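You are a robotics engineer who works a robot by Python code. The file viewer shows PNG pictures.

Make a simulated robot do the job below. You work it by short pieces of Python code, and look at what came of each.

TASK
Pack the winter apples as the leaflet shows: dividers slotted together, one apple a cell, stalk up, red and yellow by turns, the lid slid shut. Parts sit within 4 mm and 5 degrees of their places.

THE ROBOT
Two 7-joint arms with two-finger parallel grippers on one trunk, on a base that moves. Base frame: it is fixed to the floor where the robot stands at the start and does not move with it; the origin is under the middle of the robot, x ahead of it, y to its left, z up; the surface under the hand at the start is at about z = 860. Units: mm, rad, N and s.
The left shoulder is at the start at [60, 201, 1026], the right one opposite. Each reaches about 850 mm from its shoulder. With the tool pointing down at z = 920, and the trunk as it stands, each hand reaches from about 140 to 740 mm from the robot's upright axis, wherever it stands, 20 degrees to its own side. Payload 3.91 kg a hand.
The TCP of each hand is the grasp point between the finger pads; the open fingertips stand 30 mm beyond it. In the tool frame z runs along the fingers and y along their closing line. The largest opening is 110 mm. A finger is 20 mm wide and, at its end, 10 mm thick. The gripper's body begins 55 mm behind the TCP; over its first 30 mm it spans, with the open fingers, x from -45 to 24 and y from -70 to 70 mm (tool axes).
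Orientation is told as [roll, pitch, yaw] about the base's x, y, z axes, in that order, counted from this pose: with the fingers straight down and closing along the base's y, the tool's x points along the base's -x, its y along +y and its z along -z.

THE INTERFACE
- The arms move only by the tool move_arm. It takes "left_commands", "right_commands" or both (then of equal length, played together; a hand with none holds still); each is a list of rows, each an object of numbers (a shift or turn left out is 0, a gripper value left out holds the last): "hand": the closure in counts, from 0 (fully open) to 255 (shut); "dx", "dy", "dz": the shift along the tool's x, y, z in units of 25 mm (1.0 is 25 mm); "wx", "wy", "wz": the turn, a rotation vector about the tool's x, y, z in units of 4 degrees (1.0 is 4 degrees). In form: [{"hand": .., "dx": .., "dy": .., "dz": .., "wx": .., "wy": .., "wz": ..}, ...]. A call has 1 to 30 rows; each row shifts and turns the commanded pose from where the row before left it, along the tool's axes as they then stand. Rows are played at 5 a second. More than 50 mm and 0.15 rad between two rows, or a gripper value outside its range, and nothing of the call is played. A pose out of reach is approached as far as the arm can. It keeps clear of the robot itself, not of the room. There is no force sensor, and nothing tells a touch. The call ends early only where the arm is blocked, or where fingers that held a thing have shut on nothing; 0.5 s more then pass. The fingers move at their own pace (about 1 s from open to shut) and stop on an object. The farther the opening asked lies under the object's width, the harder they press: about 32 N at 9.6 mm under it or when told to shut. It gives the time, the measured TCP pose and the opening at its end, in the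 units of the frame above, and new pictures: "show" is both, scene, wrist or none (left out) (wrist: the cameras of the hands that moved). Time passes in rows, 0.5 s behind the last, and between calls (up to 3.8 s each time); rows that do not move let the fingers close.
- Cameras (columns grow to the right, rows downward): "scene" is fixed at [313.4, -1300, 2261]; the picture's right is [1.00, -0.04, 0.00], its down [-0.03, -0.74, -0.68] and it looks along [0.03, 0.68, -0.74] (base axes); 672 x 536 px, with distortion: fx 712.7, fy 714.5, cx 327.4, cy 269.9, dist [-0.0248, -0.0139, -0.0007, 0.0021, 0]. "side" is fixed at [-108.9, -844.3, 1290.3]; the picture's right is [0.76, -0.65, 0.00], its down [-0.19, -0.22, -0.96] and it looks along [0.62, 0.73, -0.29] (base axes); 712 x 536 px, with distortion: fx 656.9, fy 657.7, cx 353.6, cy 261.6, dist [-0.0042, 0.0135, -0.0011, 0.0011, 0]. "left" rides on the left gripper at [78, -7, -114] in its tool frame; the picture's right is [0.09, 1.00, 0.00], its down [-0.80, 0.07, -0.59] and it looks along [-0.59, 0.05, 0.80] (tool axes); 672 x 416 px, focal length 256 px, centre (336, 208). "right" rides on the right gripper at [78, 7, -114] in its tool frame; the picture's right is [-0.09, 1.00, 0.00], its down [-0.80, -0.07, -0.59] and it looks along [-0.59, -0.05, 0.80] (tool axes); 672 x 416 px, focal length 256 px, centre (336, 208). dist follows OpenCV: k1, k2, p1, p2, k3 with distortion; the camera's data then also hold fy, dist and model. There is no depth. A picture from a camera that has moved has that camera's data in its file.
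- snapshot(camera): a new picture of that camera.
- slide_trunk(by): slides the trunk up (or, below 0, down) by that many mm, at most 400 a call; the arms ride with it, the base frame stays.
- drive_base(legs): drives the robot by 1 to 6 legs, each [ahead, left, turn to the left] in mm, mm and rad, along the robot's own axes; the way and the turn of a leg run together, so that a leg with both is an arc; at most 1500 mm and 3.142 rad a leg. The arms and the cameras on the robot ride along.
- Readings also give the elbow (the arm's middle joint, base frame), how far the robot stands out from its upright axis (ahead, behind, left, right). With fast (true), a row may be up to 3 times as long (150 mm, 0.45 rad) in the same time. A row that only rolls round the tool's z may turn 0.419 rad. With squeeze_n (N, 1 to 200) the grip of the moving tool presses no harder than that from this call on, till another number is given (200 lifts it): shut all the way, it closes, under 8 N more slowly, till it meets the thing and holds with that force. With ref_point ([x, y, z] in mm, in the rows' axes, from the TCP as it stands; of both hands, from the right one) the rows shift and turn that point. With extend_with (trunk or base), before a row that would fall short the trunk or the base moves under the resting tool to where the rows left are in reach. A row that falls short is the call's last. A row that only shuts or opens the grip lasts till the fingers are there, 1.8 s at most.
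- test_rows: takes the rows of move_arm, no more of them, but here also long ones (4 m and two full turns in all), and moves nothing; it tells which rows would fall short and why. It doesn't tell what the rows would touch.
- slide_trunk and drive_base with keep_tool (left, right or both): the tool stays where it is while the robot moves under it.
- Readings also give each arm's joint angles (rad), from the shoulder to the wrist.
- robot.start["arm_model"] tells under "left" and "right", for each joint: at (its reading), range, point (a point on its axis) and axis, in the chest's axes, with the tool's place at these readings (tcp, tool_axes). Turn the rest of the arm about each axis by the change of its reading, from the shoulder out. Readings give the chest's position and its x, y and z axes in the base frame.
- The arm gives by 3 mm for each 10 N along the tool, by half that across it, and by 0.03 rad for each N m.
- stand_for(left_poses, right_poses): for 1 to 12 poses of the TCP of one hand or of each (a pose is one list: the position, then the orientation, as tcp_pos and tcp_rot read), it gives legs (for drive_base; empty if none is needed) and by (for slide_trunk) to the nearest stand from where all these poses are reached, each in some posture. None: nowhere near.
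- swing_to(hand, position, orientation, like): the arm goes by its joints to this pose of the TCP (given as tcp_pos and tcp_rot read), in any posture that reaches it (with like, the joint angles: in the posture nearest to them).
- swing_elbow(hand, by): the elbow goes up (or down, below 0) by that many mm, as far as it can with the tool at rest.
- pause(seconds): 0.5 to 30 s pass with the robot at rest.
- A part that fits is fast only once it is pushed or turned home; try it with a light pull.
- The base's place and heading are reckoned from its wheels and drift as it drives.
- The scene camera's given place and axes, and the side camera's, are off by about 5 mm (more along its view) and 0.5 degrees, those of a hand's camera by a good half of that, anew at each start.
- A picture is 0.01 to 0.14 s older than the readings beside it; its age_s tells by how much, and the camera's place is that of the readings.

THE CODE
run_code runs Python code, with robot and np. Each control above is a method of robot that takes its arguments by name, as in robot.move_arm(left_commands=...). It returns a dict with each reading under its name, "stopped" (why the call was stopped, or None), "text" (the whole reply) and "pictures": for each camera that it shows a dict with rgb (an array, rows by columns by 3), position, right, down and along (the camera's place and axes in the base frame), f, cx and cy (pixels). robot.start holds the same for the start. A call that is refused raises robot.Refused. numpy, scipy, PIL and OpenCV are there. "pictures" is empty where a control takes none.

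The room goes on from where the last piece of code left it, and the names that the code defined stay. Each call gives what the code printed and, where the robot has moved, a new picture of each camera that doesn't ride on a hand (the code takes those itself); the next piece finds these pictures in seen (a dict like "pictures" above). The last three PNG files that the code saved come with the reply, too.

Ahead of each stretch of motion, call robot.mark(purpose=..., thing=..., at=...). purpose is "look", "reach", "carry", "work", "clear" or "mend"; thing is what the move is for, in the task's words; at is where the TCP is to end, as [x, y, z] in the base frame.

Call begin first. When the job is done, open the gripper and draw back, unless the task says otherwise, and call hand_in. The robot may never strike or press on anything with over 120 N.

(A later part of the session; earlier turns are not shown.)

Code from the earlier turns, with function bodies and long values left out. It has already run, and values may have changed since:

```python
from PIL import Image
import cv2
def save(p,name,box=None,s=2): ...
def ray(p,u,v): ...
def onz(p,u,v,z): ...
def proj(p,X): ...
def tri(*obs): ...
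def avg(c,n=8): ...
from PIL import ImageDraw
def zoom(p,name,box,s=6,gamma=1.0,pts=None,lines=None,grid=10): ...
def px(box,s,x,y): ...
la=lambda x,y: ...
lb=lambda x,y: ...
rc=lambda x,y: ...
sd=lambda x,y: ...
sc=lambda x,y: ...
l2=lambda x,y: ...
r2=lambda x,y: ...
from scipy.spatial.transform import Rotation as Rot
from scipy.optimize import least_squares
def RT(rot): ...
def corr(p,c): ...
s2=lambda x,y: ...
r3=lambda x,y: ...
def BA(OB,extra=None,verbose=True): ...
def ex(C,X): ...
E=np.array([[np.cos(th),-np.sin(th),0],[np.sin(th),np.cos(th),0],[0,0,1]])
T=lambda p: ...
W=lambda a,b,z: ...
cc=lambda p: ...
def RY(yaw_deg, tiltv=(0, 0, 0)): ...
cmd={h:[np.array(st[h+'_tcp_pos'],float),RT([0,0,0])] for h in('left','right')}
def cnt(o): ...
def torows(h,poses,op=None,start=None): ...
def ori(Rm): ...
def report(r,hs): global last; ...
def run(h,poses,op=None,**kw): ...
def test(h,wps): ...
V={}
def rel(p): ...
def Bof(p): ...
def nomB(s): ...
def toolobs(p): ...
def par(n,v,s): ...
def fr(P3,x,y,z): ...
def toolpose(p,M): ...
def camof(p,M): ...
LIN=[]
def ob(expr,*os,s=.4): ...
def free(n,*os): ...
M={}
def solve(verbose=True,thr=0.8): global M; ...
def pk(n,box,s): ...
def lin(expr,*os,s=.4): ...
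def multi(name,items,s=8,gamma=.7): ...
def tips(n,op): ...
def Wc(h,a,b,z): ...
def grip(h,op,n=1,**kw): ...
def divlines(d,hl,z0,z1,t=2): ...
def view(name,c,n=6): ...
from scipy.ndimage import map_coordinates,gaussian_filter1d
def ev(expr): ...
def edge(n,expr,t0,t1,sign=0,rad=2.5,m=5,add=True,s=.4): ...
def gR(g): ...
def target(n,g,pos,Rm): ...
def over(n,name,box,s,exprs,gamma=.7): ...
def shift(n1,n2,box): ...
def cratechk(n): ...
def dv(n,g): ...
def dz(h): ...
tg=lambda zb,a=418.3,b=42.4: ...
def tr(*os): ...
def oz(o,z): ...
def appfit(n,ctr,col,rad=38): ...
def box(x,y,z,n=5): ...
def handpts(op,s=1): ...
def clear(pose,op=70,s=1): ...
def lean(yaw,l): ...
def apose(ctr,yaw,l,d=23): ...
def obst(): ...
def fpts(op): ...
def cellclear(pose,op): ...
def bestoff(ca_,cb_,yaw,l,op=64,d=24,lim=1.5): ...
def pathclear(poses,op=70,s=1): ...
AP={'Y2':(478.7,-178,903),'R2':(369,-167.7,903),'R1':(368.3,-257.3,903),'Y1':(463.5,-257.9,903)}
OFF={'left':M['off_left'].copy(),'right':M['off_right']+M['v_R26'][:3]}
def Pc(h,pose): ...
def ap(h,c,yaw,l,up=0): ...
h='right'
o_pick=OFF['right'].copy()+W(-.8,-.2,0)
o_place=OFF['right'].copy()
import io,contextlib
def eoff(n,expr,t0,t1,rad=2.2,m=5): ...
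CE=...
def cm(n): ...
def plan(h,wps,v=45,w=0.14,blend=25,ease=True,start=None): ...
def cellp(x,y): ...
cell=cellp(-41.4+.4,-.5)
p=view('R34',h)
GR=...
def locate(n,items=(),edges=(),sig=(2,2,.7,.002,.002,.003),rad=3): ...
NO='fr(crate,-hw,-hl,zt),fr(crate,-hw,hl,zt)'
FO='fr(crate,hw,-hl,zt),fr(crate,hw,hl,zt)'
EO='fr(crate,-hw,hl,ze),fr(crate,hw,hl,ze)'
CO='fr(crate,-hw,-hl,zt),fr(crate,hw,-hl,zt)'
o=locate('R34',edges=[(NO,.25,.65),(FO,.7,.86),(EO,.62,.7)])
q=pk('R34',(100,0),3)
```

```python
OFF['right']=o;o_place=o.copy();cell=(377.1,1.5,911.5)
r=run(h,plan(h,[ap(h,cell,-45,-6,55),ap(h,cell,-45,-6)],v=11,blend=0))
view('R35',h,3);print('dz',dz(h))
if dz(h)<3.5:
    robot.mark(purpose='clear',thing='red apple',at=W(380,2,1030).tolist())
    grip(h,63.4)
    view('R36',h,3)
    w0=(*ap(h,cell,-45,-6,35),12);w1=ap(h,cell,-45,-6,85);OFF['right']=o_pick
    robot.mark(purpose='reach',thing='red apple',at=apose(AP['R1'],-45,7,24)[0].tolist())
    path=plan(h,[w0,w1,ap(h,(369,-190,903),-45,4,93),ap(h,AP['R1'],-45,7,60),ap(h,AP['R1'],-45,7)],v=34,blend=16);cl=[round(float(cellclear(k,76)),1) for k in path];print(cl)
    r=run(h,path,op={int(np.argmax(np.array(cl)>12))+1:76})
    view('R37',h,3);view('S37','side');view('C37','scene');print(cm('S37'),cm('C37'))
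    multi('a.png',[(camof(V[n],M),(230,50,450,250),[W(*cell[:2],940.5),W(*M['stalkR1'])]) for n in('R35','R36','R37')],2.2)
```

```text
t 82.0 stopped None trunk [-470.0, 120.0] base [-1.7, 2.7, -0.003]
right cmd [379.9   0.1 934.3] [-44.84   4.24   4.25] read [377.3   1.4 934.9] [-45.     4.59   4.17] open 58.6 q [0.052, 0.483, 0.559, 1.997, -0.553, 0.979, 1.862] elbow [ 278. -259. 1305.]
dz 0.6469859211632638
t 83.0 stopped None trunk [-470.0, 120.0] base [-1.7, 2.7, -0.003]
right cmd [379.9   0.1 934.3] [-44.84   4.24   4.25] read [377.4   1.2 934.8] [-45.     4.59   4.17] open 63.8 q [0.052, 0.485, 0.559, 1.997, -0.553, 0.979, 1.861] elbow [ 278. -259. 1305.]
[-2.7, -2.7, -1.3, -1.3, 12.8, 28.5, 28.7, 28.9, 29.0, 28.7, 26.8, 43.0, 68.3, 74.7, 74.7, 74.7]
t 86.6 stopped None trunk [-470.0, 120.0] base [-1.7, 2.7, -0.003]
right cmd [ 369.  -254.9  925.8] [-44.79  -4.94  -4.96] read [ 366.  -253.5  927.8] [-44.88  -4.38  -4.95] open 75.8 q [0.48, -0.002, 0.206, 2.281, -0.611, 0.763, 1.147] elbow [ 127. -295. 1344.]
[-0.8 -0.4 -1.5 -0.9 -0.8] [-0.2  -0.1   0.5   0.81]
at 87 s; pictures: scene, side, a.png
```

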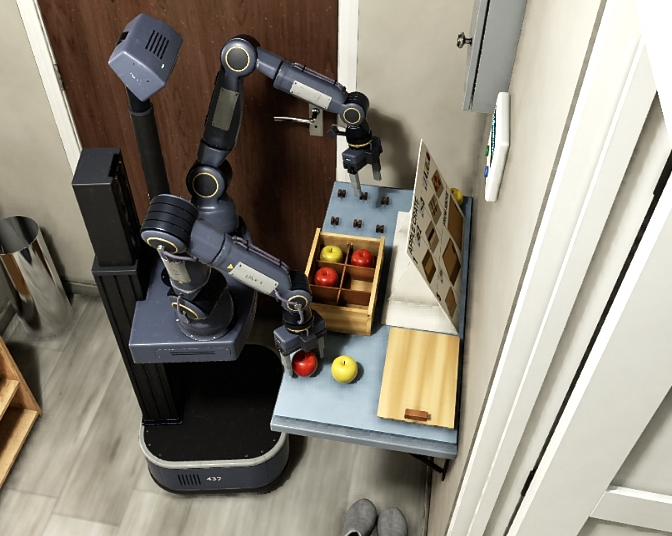

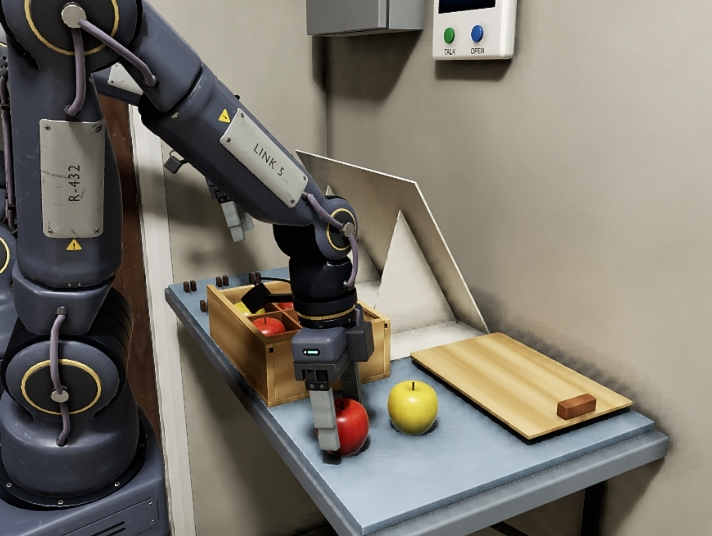

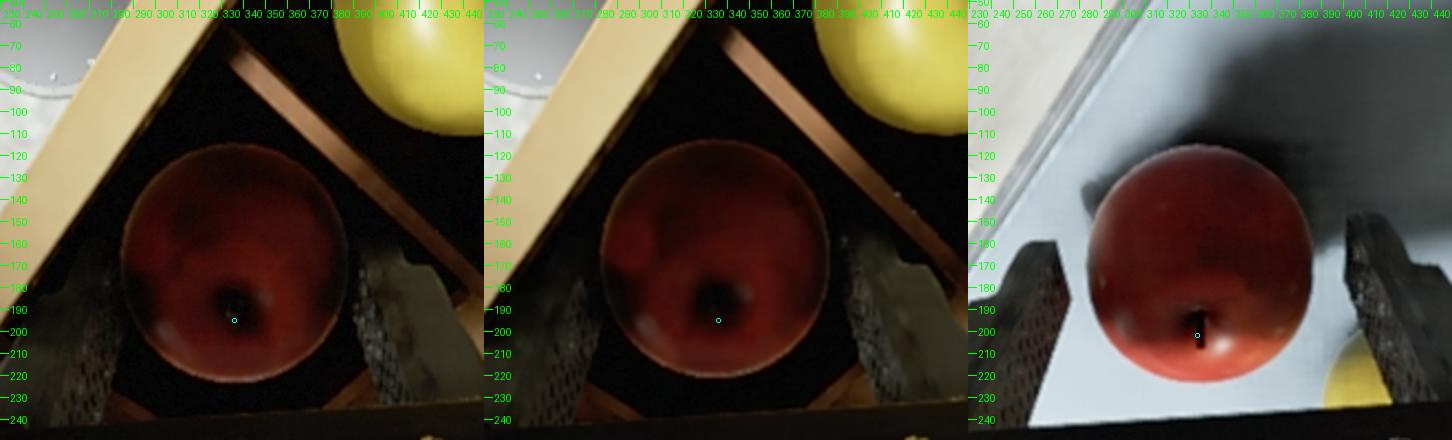

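```python
M['crate']=np.array([417.3,2.2,0.08]);print(cm('S37'),cm('C37'))
grip(h,0)
view('R38',h,3)
cell=cellp(41.4-.3,-82.6-.5)
robot.mark(purpose='carry',thing='red apple',at=apose(cell,-45,7,24)[0].tolist())
if last['right_opening']>50:
    w0=ap(h,AP['R1'],-45,7,55);w1=ap(h,(395,-195,903),-45,7,108)
    r=run(h,plan(h,[w0,w1,ap(h,cell,-45,7,100),ap(h,cell,-45,7,60)],v=34,blend=14))
p=view('R39',h);view('S39','side');rel(p)
over('R39','b.png',(100,0,672,260),2.6,GR,.6)
o=locate('R39',edges=[(CO,.35,.65),(FO,.3,.6)])
```

```text
[-0.2   0.1  -1.2  -1.95 -0.5 ] [0.1  0.2  0.5  0.81]
t 88.5 stopped None trunk [-470.0, 120.0] base [-1.7, 2.7, -0.003]
right cmd [ 369.  -254.9  925.8] [-44.79  -4.94  -4.96] read [ 366.7 -253.9  927.5] [-44.77  -5.02  -4.88] open 58.2 q [0.475, -0.003, 0.209, 2.283, -0.621, 0.768, 1.161] elbow [ 125. -298. 1347.]
t 91.1 stopped None trunk [-470.0, 120.0] base [-1.7, 2.7, -0.003]
right cmd [459.2 -78.5 994.3] [-44.79  -4.94  -4.96] read [458.5 -77.3 995.3] [-44.77  -5.02  -4.88] open 58.2 q [0.155, 0.375, 0.553, 1.824, -0.693, 1.21, 1.693] elbow [ 247. -280. 1317.]
cam in cmd [  80.     6.9 -115.7] [-0.0865  0.9963  0.002 ] [-0.5921 -0.053   0.8041]
R39 offset [-1.22 -0.43  0.5 ] [-0.01 -0.05 -0.12] res [ 0.5  0.7  0.8 -2.7 -1.8  0.8 -0.8 -0.6  0.4  0.2]
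at 91 s; pictures: scene, side, b.png
```

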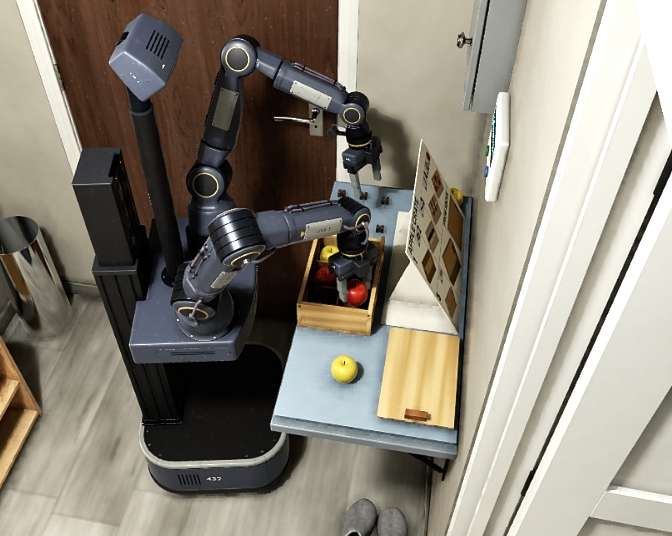

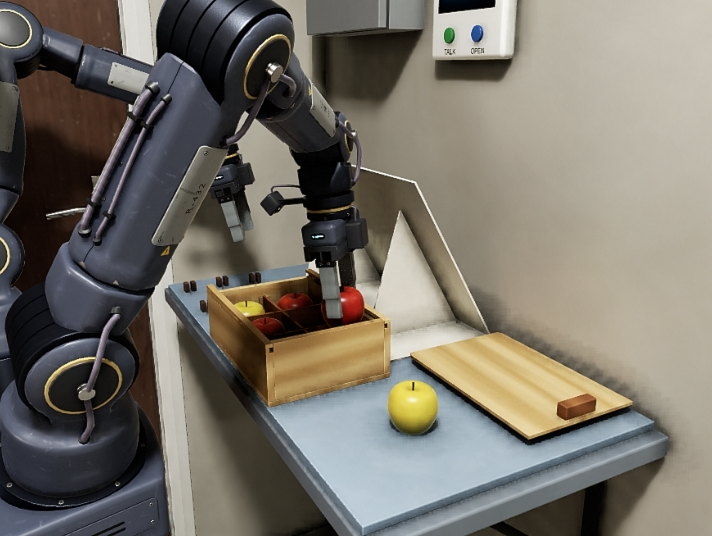

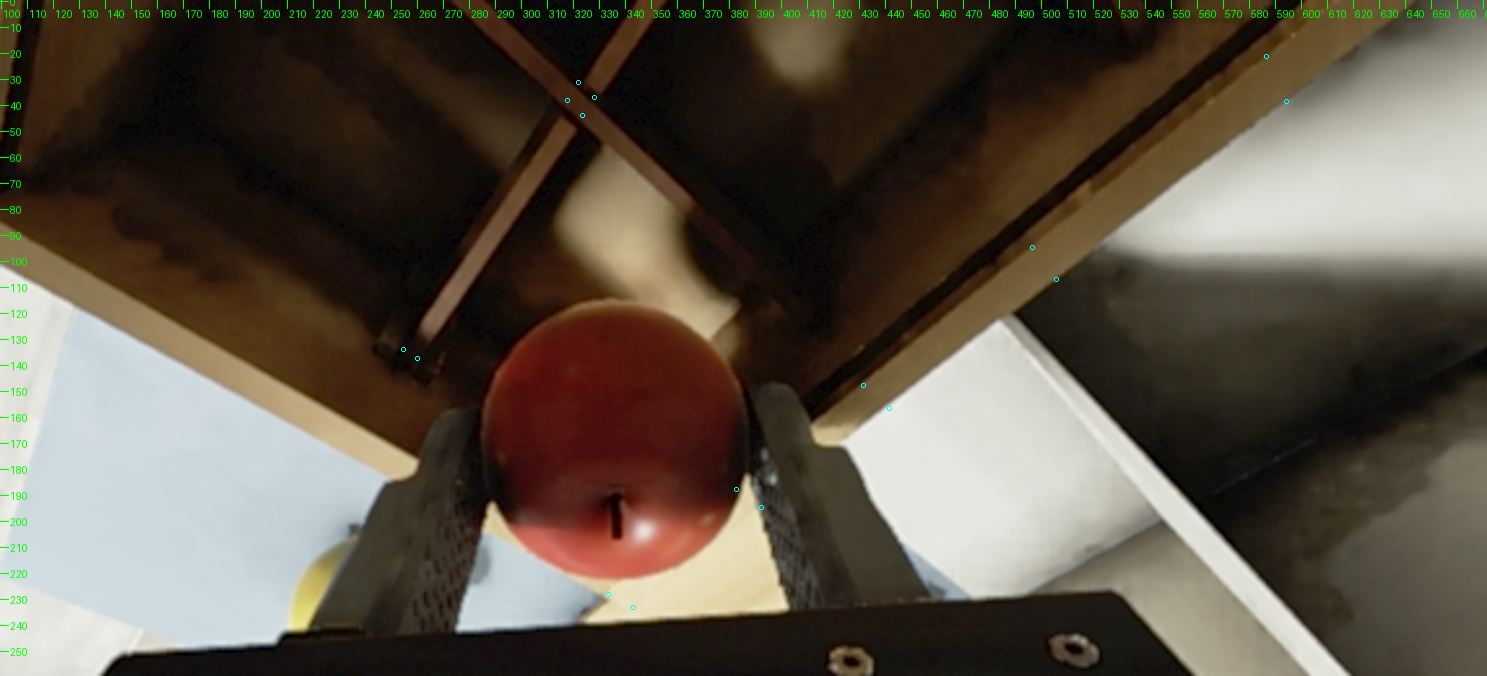

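```python
o=locate('R39',edges=[(CO,.2,.5),(FO,.22,.55)])
OFF['right']=o;o_place=o.copy();cell=cellp(41.4-.2,-82.6-.5)
r=run(h,plan(h,[ap(h,cell,-45,7,55),ap(h,cell,-45,7)],v=11,blend=0))
view('R40',h,3);print('dz',dz(h))
if dz(h)<3.5:
    robot.mark(purpose='clear',thing='red apple',at=W(458,-80,1030).tolist())
    grip(h,62.3)
    view('R41',h,3)
    w0=(*ap(h,cell,-45,7,35),12);w1=ap(h,cell,-45,7,85);OFF['right']=o_pick
    robot.mark(purpose='reach',thing='yellow apple',at=apose(AP['Y1'],10,-7,24)[0].tolist())
    path=plan(h,[w0,w1,ap(h,(462,-205,903),-5,-4,93),ap(h,AP['Y1'],10,-7,60),ap(h,AP['Y1'],10,-7)],v=34,blend=16);cl=[round(float(cellclear(k,76)),1) for k in path];print(cl,pathclear(path,76,-1))
    r=run(h,path,op={int(np.argmax(np.array(cl)>12))+1:76})
    view('R42',h,3);view('S42','side');view('C42','scene');print(cm('S42'),cm('C42'))
    multi('a.png',[(camof(V[n],M),(230,50,450,250),[W(*cell[:2],940.5),W(*M['stalkY1'])]) for n in('R40','R41','R42')],2.2)
    over('C42','b.png',(290,220,395,340),9,GR)
```

```text
R39 offset [-0.59  0.3   0.48] [-0.02  0.    0.1 ] res [-0.1 -0.1 -0.   0.1  0.2 -0.5 -0.4  0.6  0.1]
t 92.9 stopped None trunk [-470.0, 120.0] base [-1.7, 2.7, -0.003]
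right cmd [457.1 -79.1 934.8] [-44.79  -4.94  -4.96] read [455.9 -77.2 936.4] [-44.78  -5.1   -4.8 ] open 58.2 q [0.152, 0.464, 0.487, 1.918, -0.789, 1.051, 1.782] elbow [ 274. -274. 1302.]
dz 1.5620026137902414
t 94.3 stopped None trunk [-470.0, 120.0] base [-1.7, 2.7, -0.003]
right cmd [457.1 -79.1 934.8] [-44.79  -4.94  -4.96] read [455.7 -77.  936.9] [-44.94  -5.15  -4.82] open 61.9 q [0.15, 0.463, 0.485, 1.918, -0.791, 1.049, 1.785] elbow [ 273. -274. 1303.]
[-3.0, -3.0, -2.0, -2.0, 7.5, 28.0, 28.4, 28.3, 28.5, 28.3, 27.1, 43.2, 66.1, 71.0, 71.0, 71.0] {'leaf': 57, 'back': 189, 'left': 547}
t 98.0 stopped None trunk [-470.0, 120.0] base [-1.7, 2.7, -0.003]
right cmd [ 469.1 -257.1  925.8] [ 9.93 -1.21  6.89] read [ 467.  -256.5  925.3] [ 9.79 -1.18  6.83] open 76.1 q [0.702, 0.386, 0.527, 1.794, -0.613, 1.147, 0.164] elbow [ 237. -343. 1292.]
[-0.2   0.4  -1.   -1.95 -1.5 ] [0.15 0.2  0.5  0.41]
at 98 s; pictures: scene, side, a.png, b.png
```

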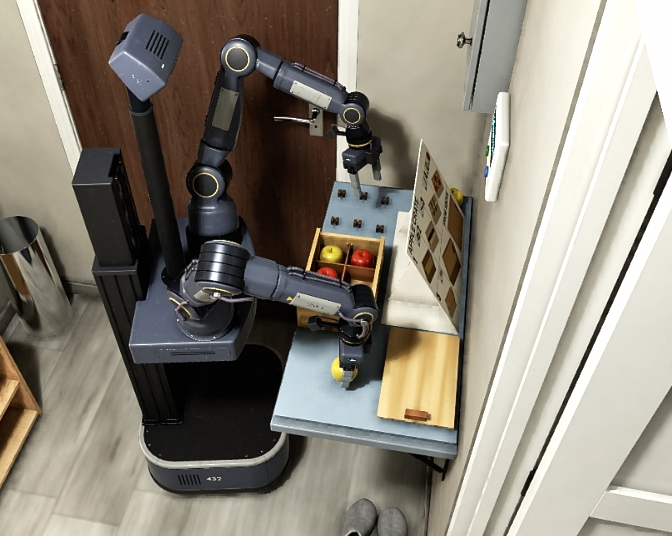

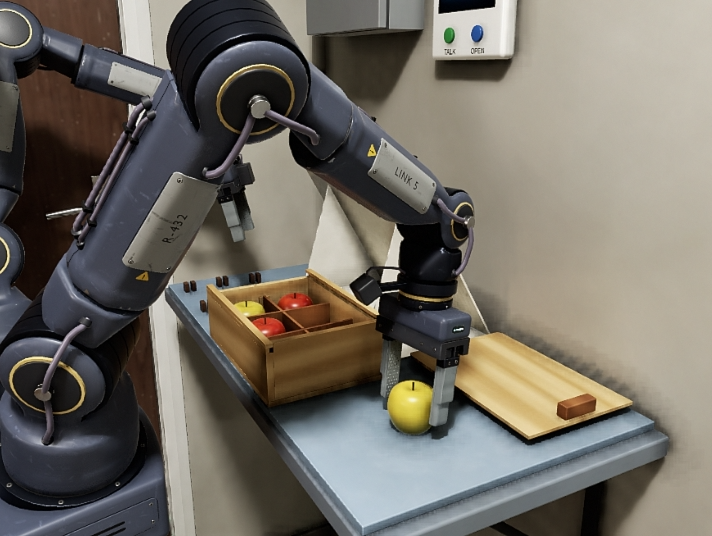

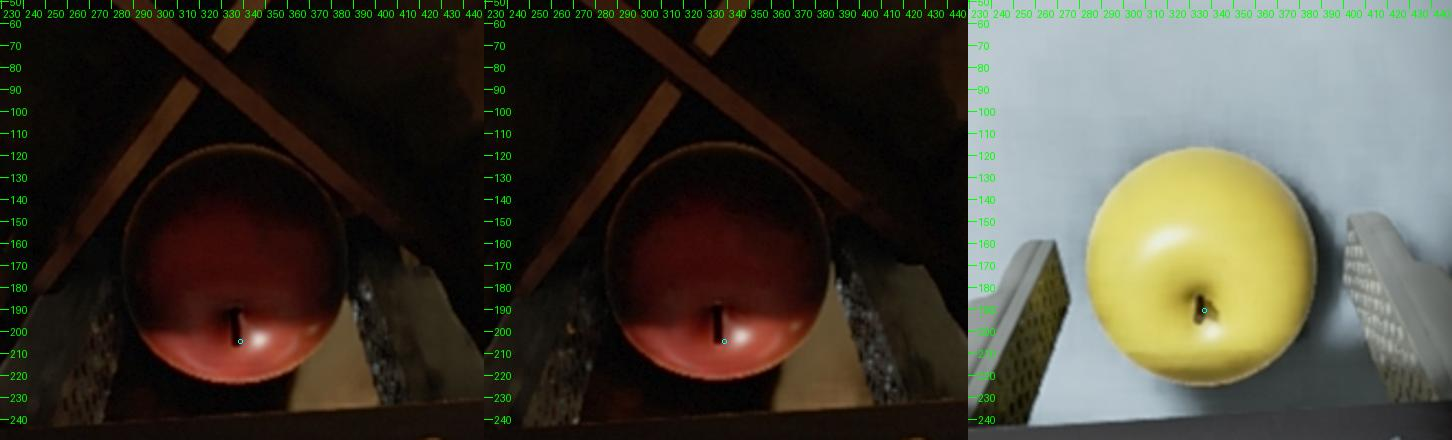

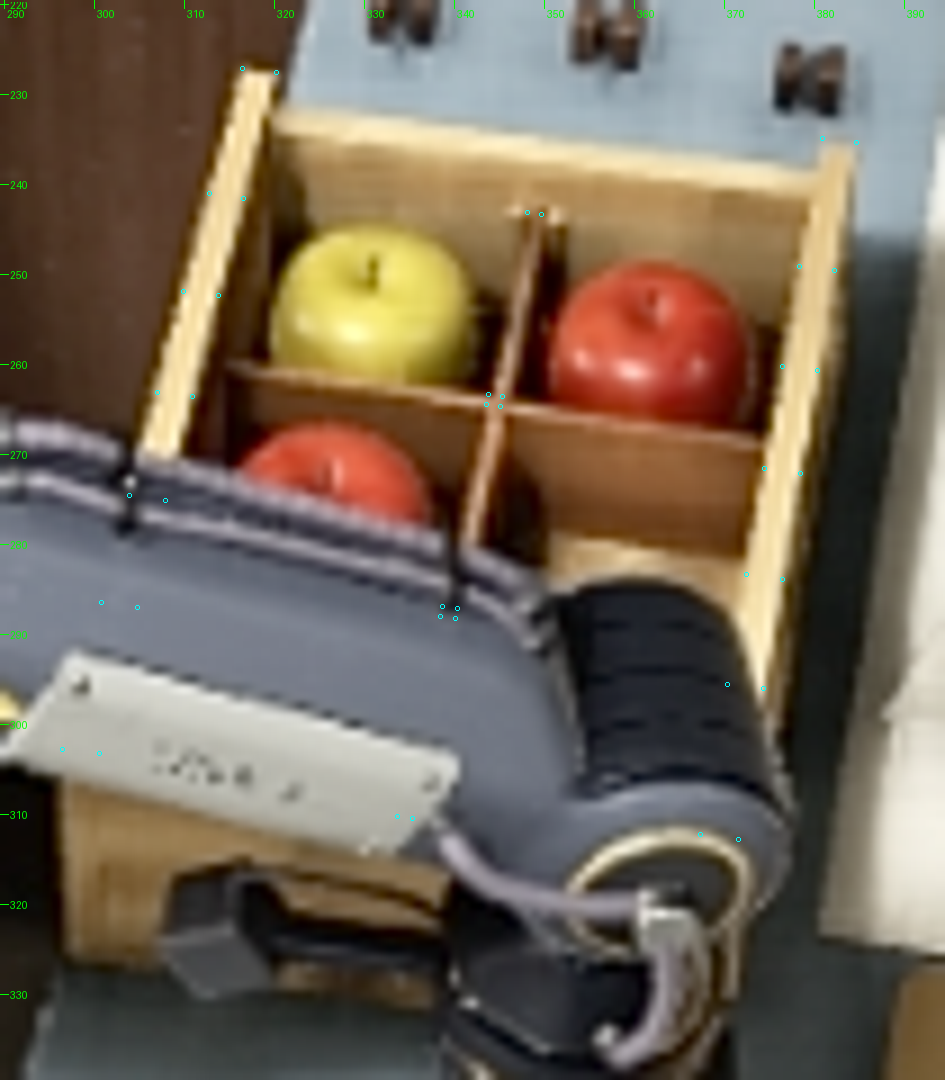

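```python
grip(h,0)
view('R43',h,3)
cell=cellp(-41.4+.4,-82.6-.3)
robot.mark(purpose='carry',thing='yellow apple',at=apose(cell,45,-7,24)[0].tolist())
if last['right_opening']>50:
    w0=ap(h,AP['Y1'],12,-7,55);w1=ap(h,(435,-195,903),25,-7,108);OFF['right']=W(-1.3,.3,.7)
    r=run(h,plan(h,[w0,w1,ap(h,cell,45,-7,100),ap(h,cell,45,-7,60)],v=34,blend=14))
p=view('R44',h);view('S44','side');rel(p)
o=locate('R44',edges=[(CO,.05,.5),(NO,.05,.35)])
over('R44','b.png',(100,0,672,260),2.6,GR+["[fr(crate,x,y,931) for x in (-78,-60,-40,-20,20,40,60,78) for y in(-41.5,40.5)]"],.55)
```

```text
t 99.5 stopped None trunk [-470.0, 120.0] base [-1.7, 2.7, -0.003]
right cmd [ 469.1 -257.1  925.8] [ 9.93 -1.21  6.89] read [ 465.5 -256.7  927.3] [ 9.84 -1.3   7.1 ] open 56.3 q [0.7, 0.387, 0.527, 1.791, -0.611, 1.152, 0.164] elbow [ 238. -342. 1291.]
t 102.2 stopped None trunk [-470.0, 120.0] base [-1.7, 2.7, -0.003]
right cmd [379.8 -79.  994.6] [44.79 -4.94  4.96] read [377.8 -78.2 994.8] [44.49 -4.95  4.86] open 56.3 q [0.33, 0.319, 0.806, 1.972, -0.565, 1.306, 0.19] elbow [ 232. -301. 1315.]
cam in cmd [  79.4   10.6 -113.1] [-0.0915  0.9959  0.0003] [-0.5933 -0.0548  0.8031]
R44 offset [-1.53  0.68  0.47] [0.   0.   0.13] res [-0.   0.  -0.1  0.1  0.1 -1.3  0.6  0.2  0.1]
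at 102 s; pictures: scene, side, b.png
```

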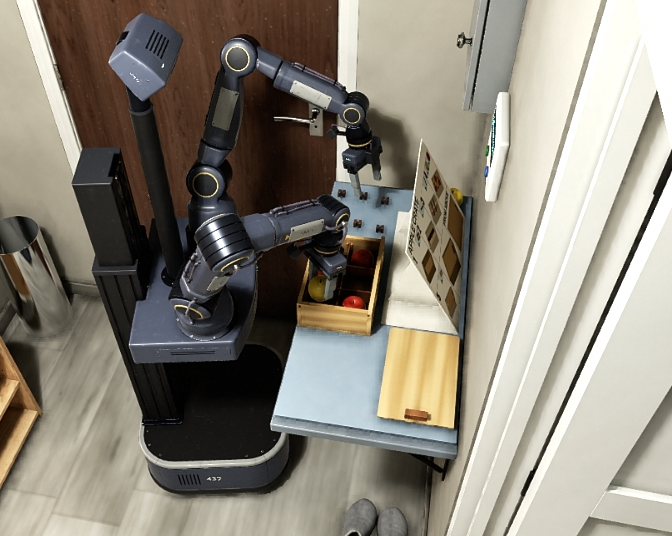

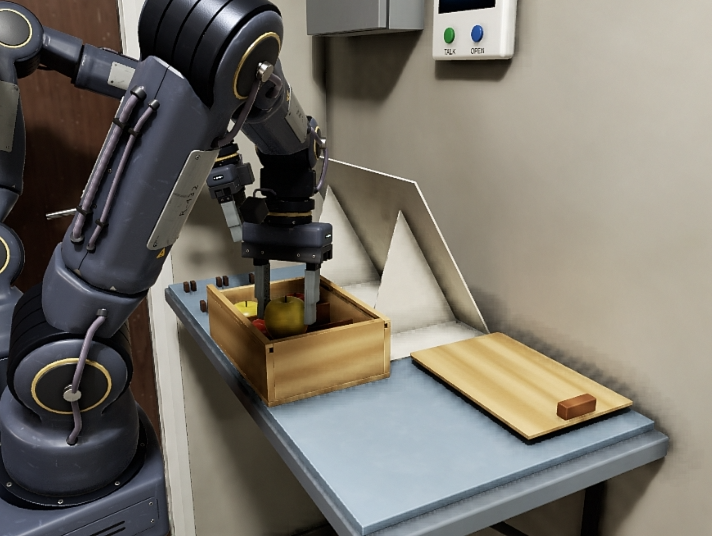

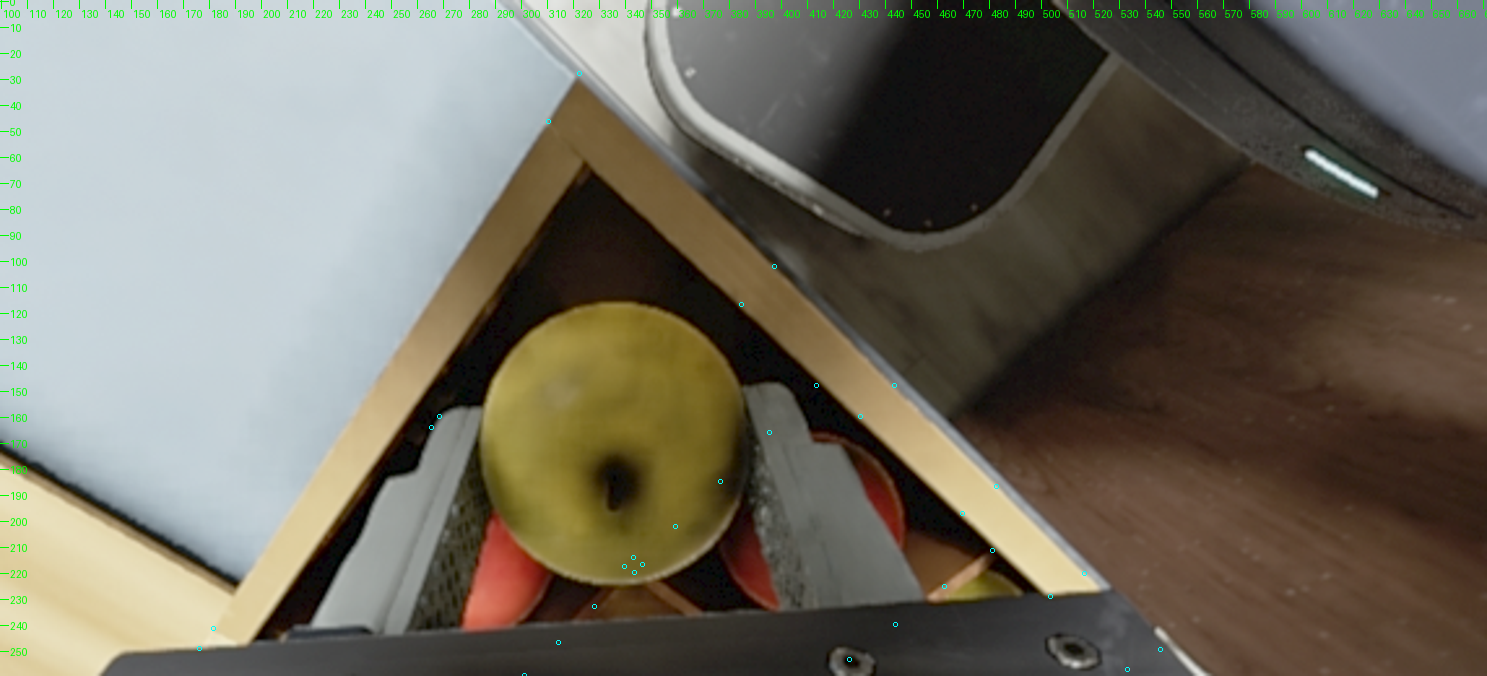

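```python
def top(n,name,z=931,ar=(320,520),br=(-140,145),s=4,gamma=.5,ret=False):
    c=camof(V[n],M);aa,bb=np.meshgrid(np.arange(ar[0],ar[1],1/s),np.arange(br[1],br[0],-1/s))
    X_=np.stack([aa.ravel(),bb.ravel(),np.full(aa.size,z)],1)@E;uv=proj(c,X_).astype(np.float32)
    uv[(X_-c['position'])@c['along']<5]=-10
    im=cv2.remap(((V[n]['rgb']/255.)**gamma*255).astype(np.uint8),uv[:,0].reshape(aa.shape),uv[:,1].reshape(aa.shape),cv2.INTER_CUBIC)
    im=Image.fromarray(im);d=ImageDraw.Draw(im)
    def dot(x,y,col=(0,255,255)):
        a_,b_,_=T(fr(M['crate'],x,y,0));u,v=(a_-ar[0])*s,(br[1]-b_)*s;d.ellipse([u-1.5,v-1.5,u+1.5,v+1.5],fill=col)
    for x in range(-80,81,10):
        for y in(-41.2,41.2): dot(x,y)
    for y in range(-120,121,10): dot(0,y)
    for x in(-41.4,41.4):
        for y in(-82.6,0,82.6): dot(x,y,(255,255,255))
    if ret: return im
    im.save(name)
def tops(ns,name,**kw):
    ims=[top(n,None,ret=True,**kw) for n in ns];im=Image.new('RGB',(sum(i.width for i in ims),ims[0].height))
    for k,i in enumerate(ims): im.paste(i,(k*i.width,0))
    im.save(name)
tops(['R39','R40','R41'],'a.png',br=(-135,10),ar=(370,515),s=3.4)
tops(['R34','R35','R36'],'b.png',br=(-55,90),ar=(325,470),s=3.4)
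```

```text
at 102 s; pictures: a.png, b.png
```

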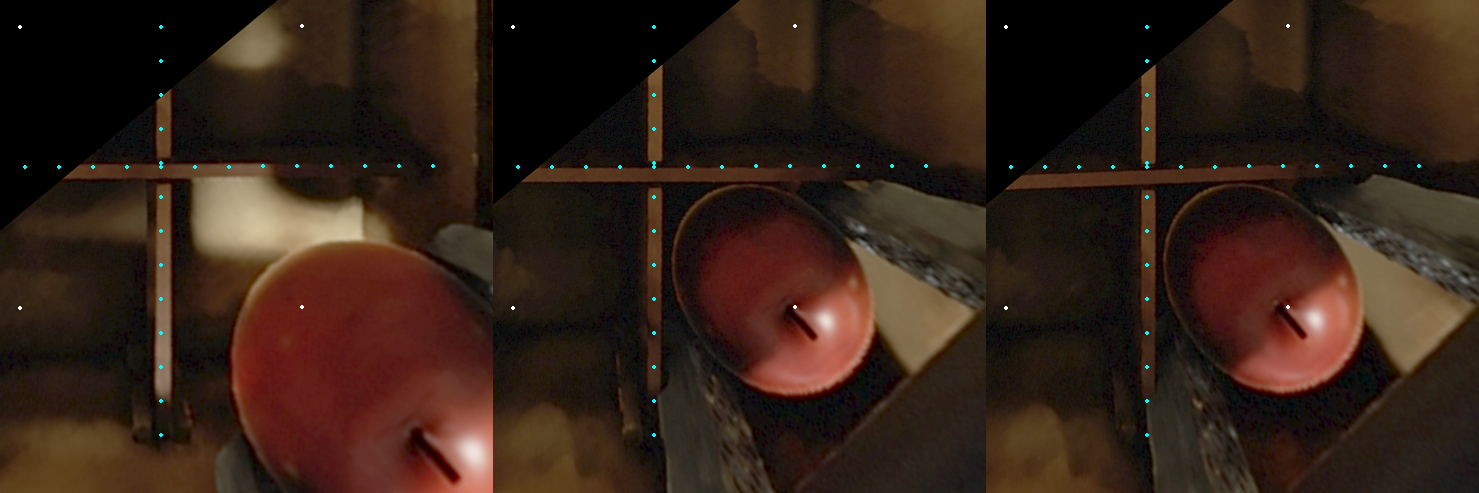

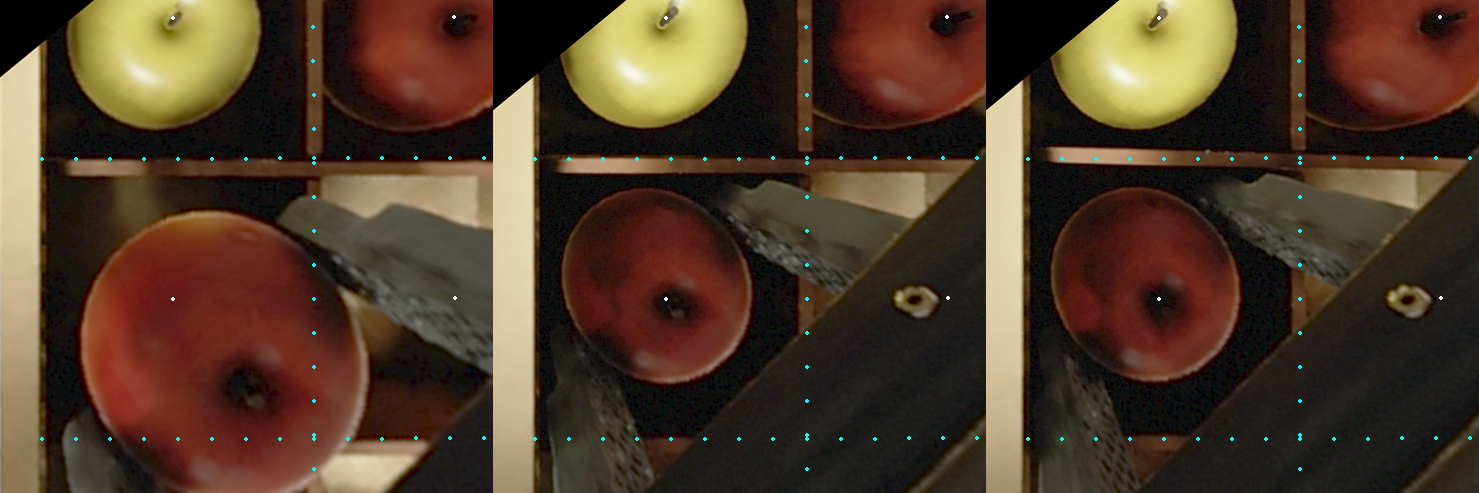

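```python
OFF['right']=o;cell=cellp(-41.4+.5,-82.6-.7)
r=run(h,plan(h,[ap(h,cell,45,-7,55),ap(h,cell,45,-7)],v=11,blend=0))
view('R45',h,3);print('dz',dz(h))
if dz(h)<3.5:
    robot.mark(purpose='clear',thing='yellow apple',at=W(500,-330,1040).tolist())
    grip(h,61)
    view('R46',h,3)
    w0=(*ap(h,cell,45,-7,35),12);w1=ap(h,cell,45,-7,85)
    path=plan(h,[w0,w1,(W(505,-335,1045),RY(0))],v=36,blend=16);cl=[round(float(cellclear(k,62)),1) for k in path];print(cl,pathclear(path,62,-1))
    r=run(h,path,op={int(np.argmax(np.array(cl)>20))+1:40})
    view('R47',h);view('S47','side');view('C47','scene');print(cm('S47'),cm('C47'))
    multi('a.png',[(camof(V[n],M),(230,50,450,250),[W(*cell[:2],940.5)]) for n in('R45','R46')],2.2)
    top('C47','b.png',s=3,gamma=.8)
    over('R47','c.png',(0,0,672,416),2,GR)
```

```text
t 104.2 stopped None trunk [-470.0, 120.0] base [-1.7, 2.7, -0.003]
right cmd [380.1 -79.8 934.9] [44.79 -4.94  4.96] read [377.9 -79.4 935.2] [44.6  -4.88  4.93] open 56.3 q [0.314, 0.431, 0.726, 2.061, -0.688, 1.148, 0.276] elbow [ 267. -300. 1302.]
dz 0.3493630593901571
t 105.2 stopped None trunk [-470.0, 120.0] base [-1.7, 2.7, -0.003]
right cmd [380.1 -79.8 934.9] [44.79 -4.94  4.96] read [378.1 -78.9 935.1] [44.59 -4.96  5.01] open 65.0 q [0.312, 0.433, 0.726, 2.058, -0.686, 1.15, 0.274] elbow [ 267. -297. 1300.]
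[0.4, 1.1, 1.2, 2.2, 8.9, 29.7, 32.9, 35.8, 38.8, 42.0, 70.5, 95.8, 126.5, 147.4, 158.0] {'leaf': 109, 'back': 178, 'left': 582}
t 109.4 stopped None trunk [-470.0, 120.0] base [-1.7, 2.7, -0.003]
right cmd [ 505. -335. 1045.] [0. 0. 0.] read [ 501.8 -333.4 1045.7] [-0.17  0.29 -0.  ] open 39.9 q [0.792, 0.244, 0.517, 1.473, -0.463, 1.368, 0.002] elbow [ 193. -332. 1314.]
[-0.2  -0.   -1.05 -1.95 -0.5 ] [0.05 0.2  0.5  1.61]
at 109 s; pictures: scene, side, a.png, b.png, c.png
```

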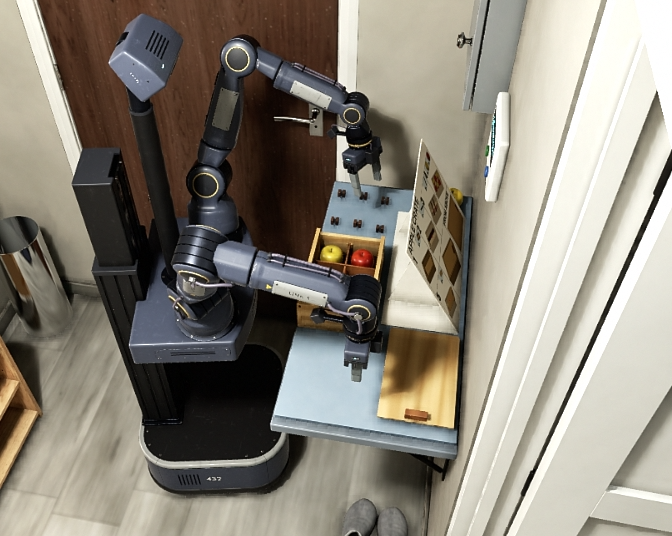

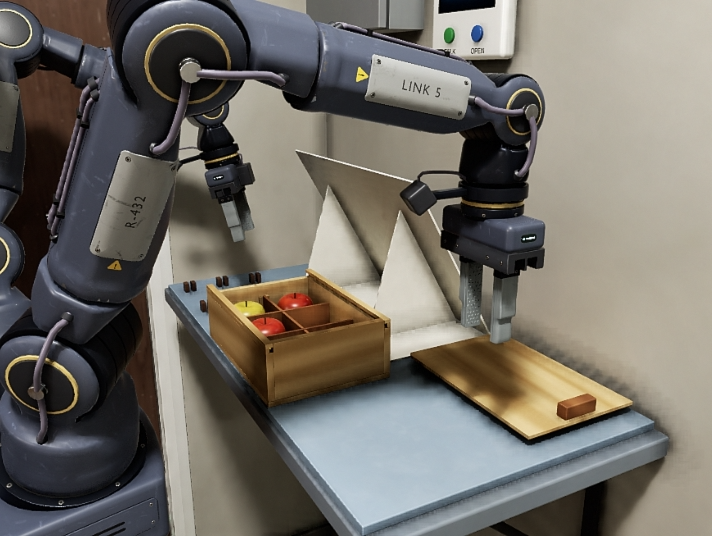

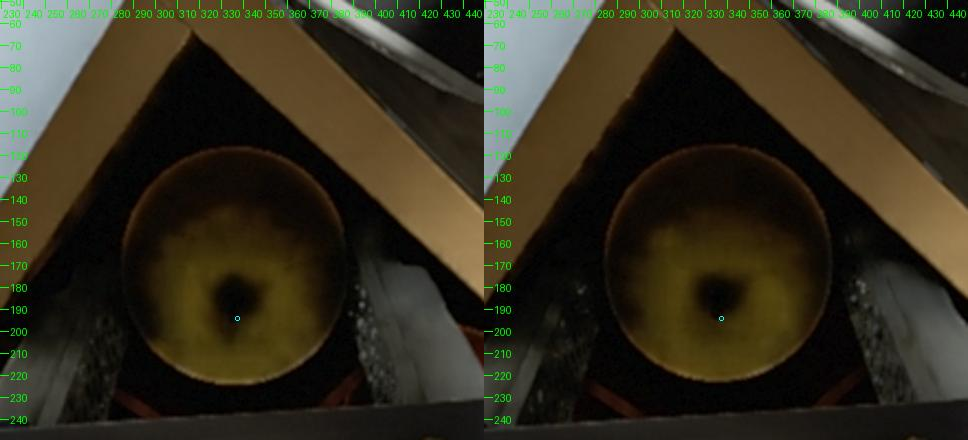

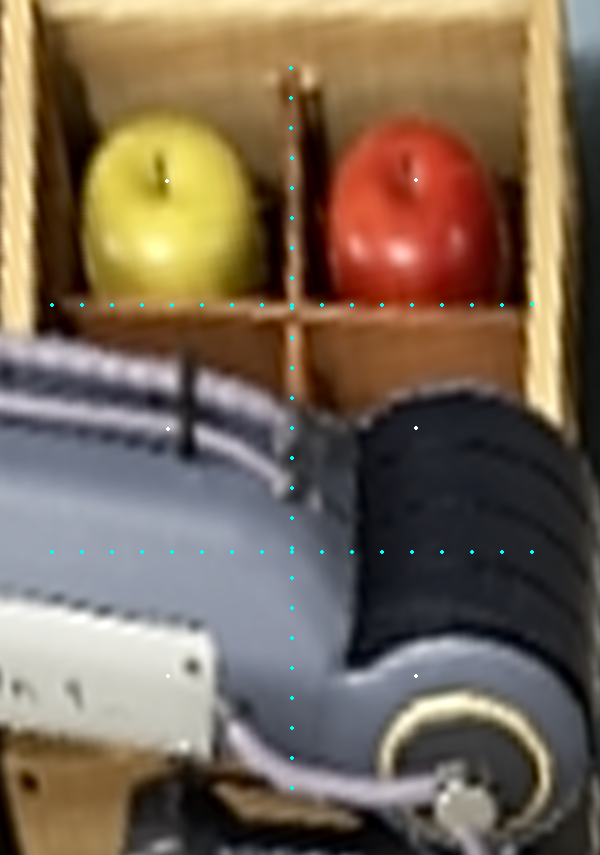

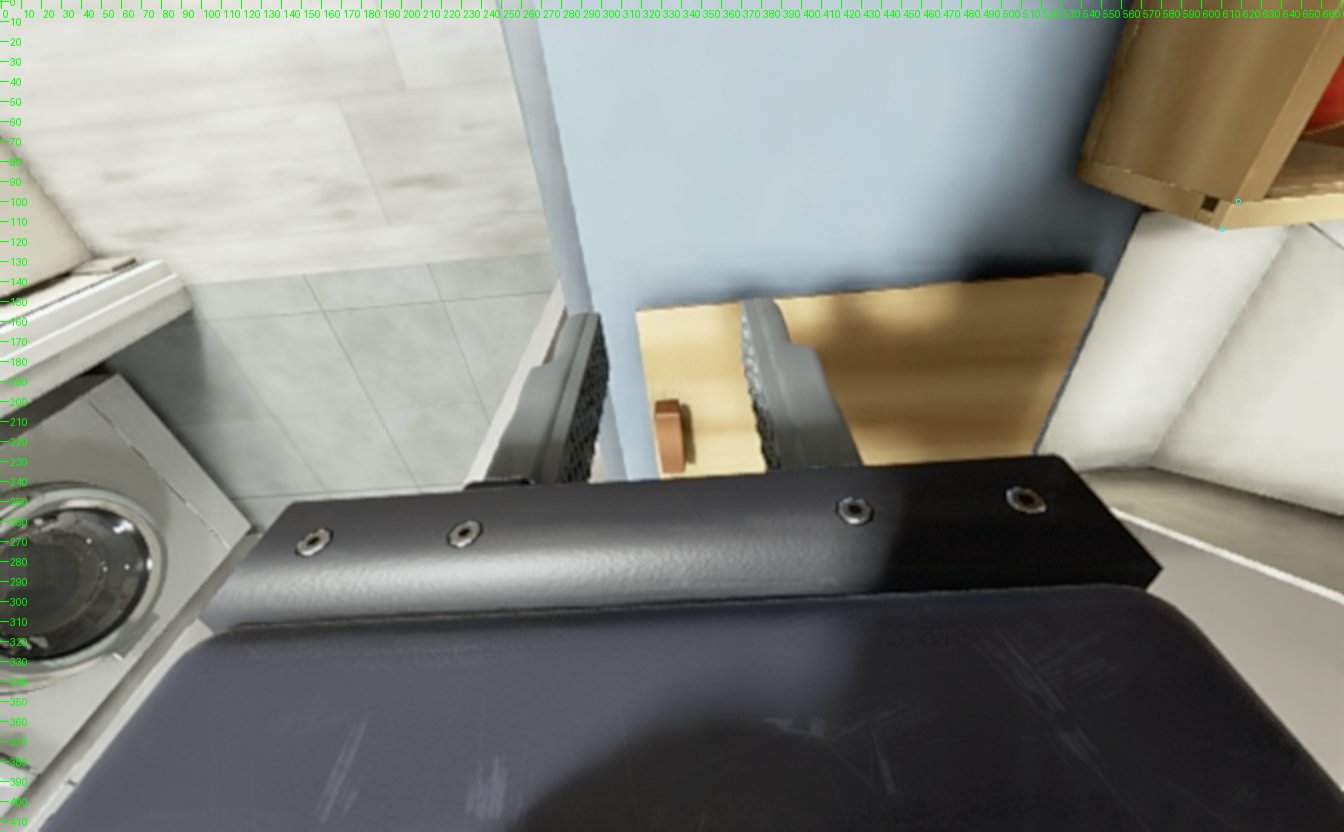

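```python
def testD(h,wps,D): test(h,[(p-D,Rm) for p,Rm in wps])
A6=(674.5,382.5,903)
for D in (np.array([55.,75,0]),np.array([70.,80,0])):
    print(T(D))
    testD('left',[apose((540,405,985),-52,16,24),apose((665,395,980),-52,16,24),apose(A6,-52,16,24),apose((560,405,960),-52,16,24),apose((459,300,1010),-45,16,24),apose((459,2,1010),-45,16,24),apose((459,2,912),-45,16,24)],D)
    testD('right',[(W(638,-349,990),RY(0)),(W(638,-349,922),RY(0)),(W(638,-349,1030),RY(0)),(W(490,-300,1030),RY(10)),(W(490,0,1030),RY(30)),(W(490,150,1030),RY(90)),(W(450,330,1030),RY(160)),(W(418,385,1030),RY(180)),(W(418,385,985),RY(180)),(W(418,123,985),RY(180))],D)
for l,y in((14,-52),(16,-52),(18,-50),(20,-50)):
    print(l,y,clear(apose(A6,y,l,24),74),clear(apose(A6,y,l,24+45),74),clear(apose((620,400,960),y,l,24),74))
```

```text
[37.38900831 85.15903979  0.        ]
every row is in reach
right hand would fall short: row 7, 8, 9, 10 (row 7: the arm would meet the other arm; short by 19.0 mm and 0.122 rad; another posture of the arm reaches the last pose; with extend_with the robot looks for a place from which the rows are in reach)
[50.9441521  93.29894622  0.        ]
every row is in reach
right hand would fall short: row 7, 8, 9, 10 (row 7: the arm would meet the other arm; short by 13.0 mm and 0.087 rad; another posture of the arm reaches the last pose; with extend_with the robot looks for a place from which the rows are in reach)
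14 -52 {'leaf': 18, 'back': 14, 'left': 69} {'leaf': 18, 'back': 20, 'left': 60} {'leaf': 35, 'back': 68, 'left': 52}
16 -52 {'leaf': 22, 'back': 15, 'left': 65} {'leaf': 22, 'back': 23, 'left': 55} {'leaf': 37, 'back': 70, 'left': 48}
18 -50 {'leaf': 24, 'back': 19, 'left': 65} {'leaf': 24, 'back': 27, 'left': 54} {'leaf': 40, 'back': 73, 'left': 47}
20 -50 {'leaf': 28, 'back': 20, 'left': 61} {'leaf': 28, 'back': 30, 'left': 50} {'leaf': 42, 'back': 75, 'left': 44}
at 109 s; pictures: scene, side
```

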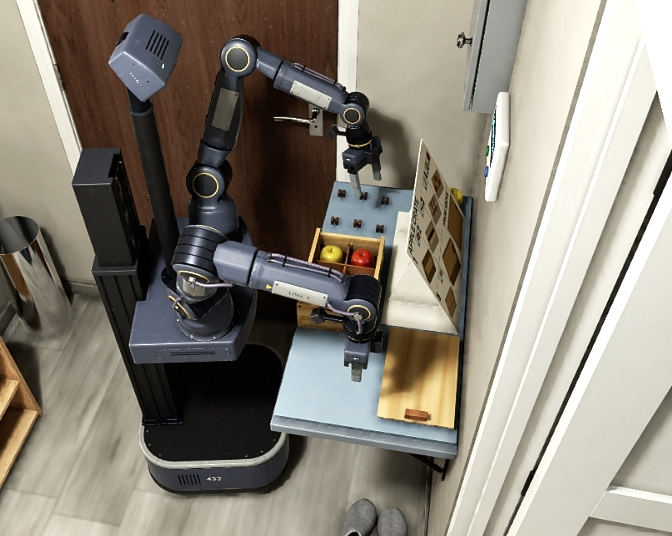

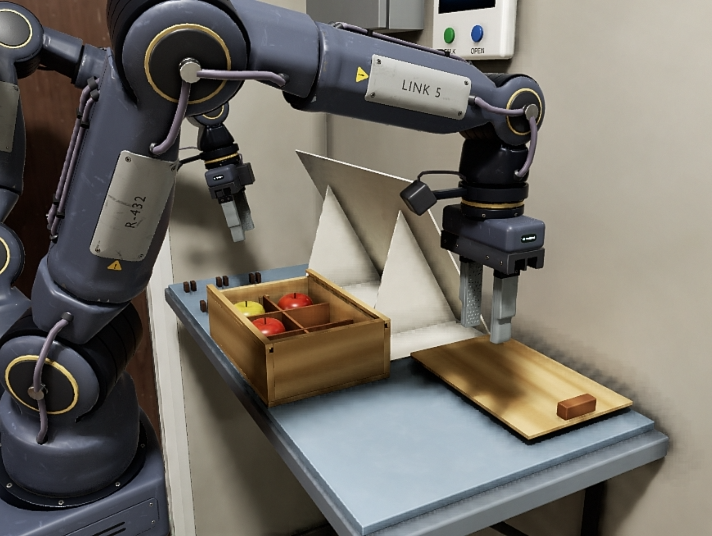

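```python
view('L47','left')
robot.mark(purpose='reach',thing='last yellow apple',at=apose(A6,-52,16,24)[0].tolist())
b0=np.array(last['robot x, y, heading']);before=last
r=robot.drive_base(legs=[[55,75,0]])
b1=np.array(r['robot x, y, heading']);print(b0,b1,r['chest position'],before['chest position'],r['chest axes'])
for k in cmd: cmd[k][0]=cmd[k][0]+[55,75,0]
report(r,['left','right'])
for k in cmd: print(k,np.array(r[k+'_tcp_pos'])-before[k+'_tcp_pos'],np.array(r[k+'_tcp_rot'])-before[k+'_tcp_rot'])
view('L48','left');view('R48','right');view('S48','side');view('C48','scene')
ex_=GR+["W(*lb_)","W(674.5,382.5,932.5)","W(*lid_nr)","W(733.5,430.5,873)"]
over('L48','a.png',(0,0,672,416),2,ex_);over('R48','b.png',(0,0,672,416),2,ex_);over('L47','c.png',(0,0,672,416),2,ex_)
```

```text
[-1.7    2.7   -0.003] [54.4   74.6    0.004] [57.6, 75.4, 1026.2] [1.5, -0.3, 1025.6] [[1.0, 0.0012, -0.0019], [-0.0012, 1.0, 0.0003], [0.0019, -0.0003, 1.0]]
t 110.9 stopped None trunk [-470.0, 120.0] base [54.4, 74.6, 0.004]
left cmd [ 473.3  367.8 1022.6] [-29.26  -6.95 -12.18] read [ 472.3  371.  1023.6] [-29.02  -7.15 -11.98] open 76.0 q [-0.087, 0.326, 0.061, 1.672, -0.262, 1.009, -0.503] elbow [ 138.  417. 1329.]
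right cmd [ 542.4 -249.8 1045. ] [0. 0. 0.] read [ 540.6 -246.7 1046.8] [-0.11  0.29 -0.  ] open 39.9 q [0.792, 0.244, 0.517, 1.475, -0.463, 1.367, 0.002] elbow [ 233. -248. 1312.]
left [55.3 78.2 -0.4] [-0.001 -0.002  0.003]
right [56.7 76.2  1.1] [0.    0.    0.001]
at 111 s; pictures: scene, side, a.png, b.png, c.png
```

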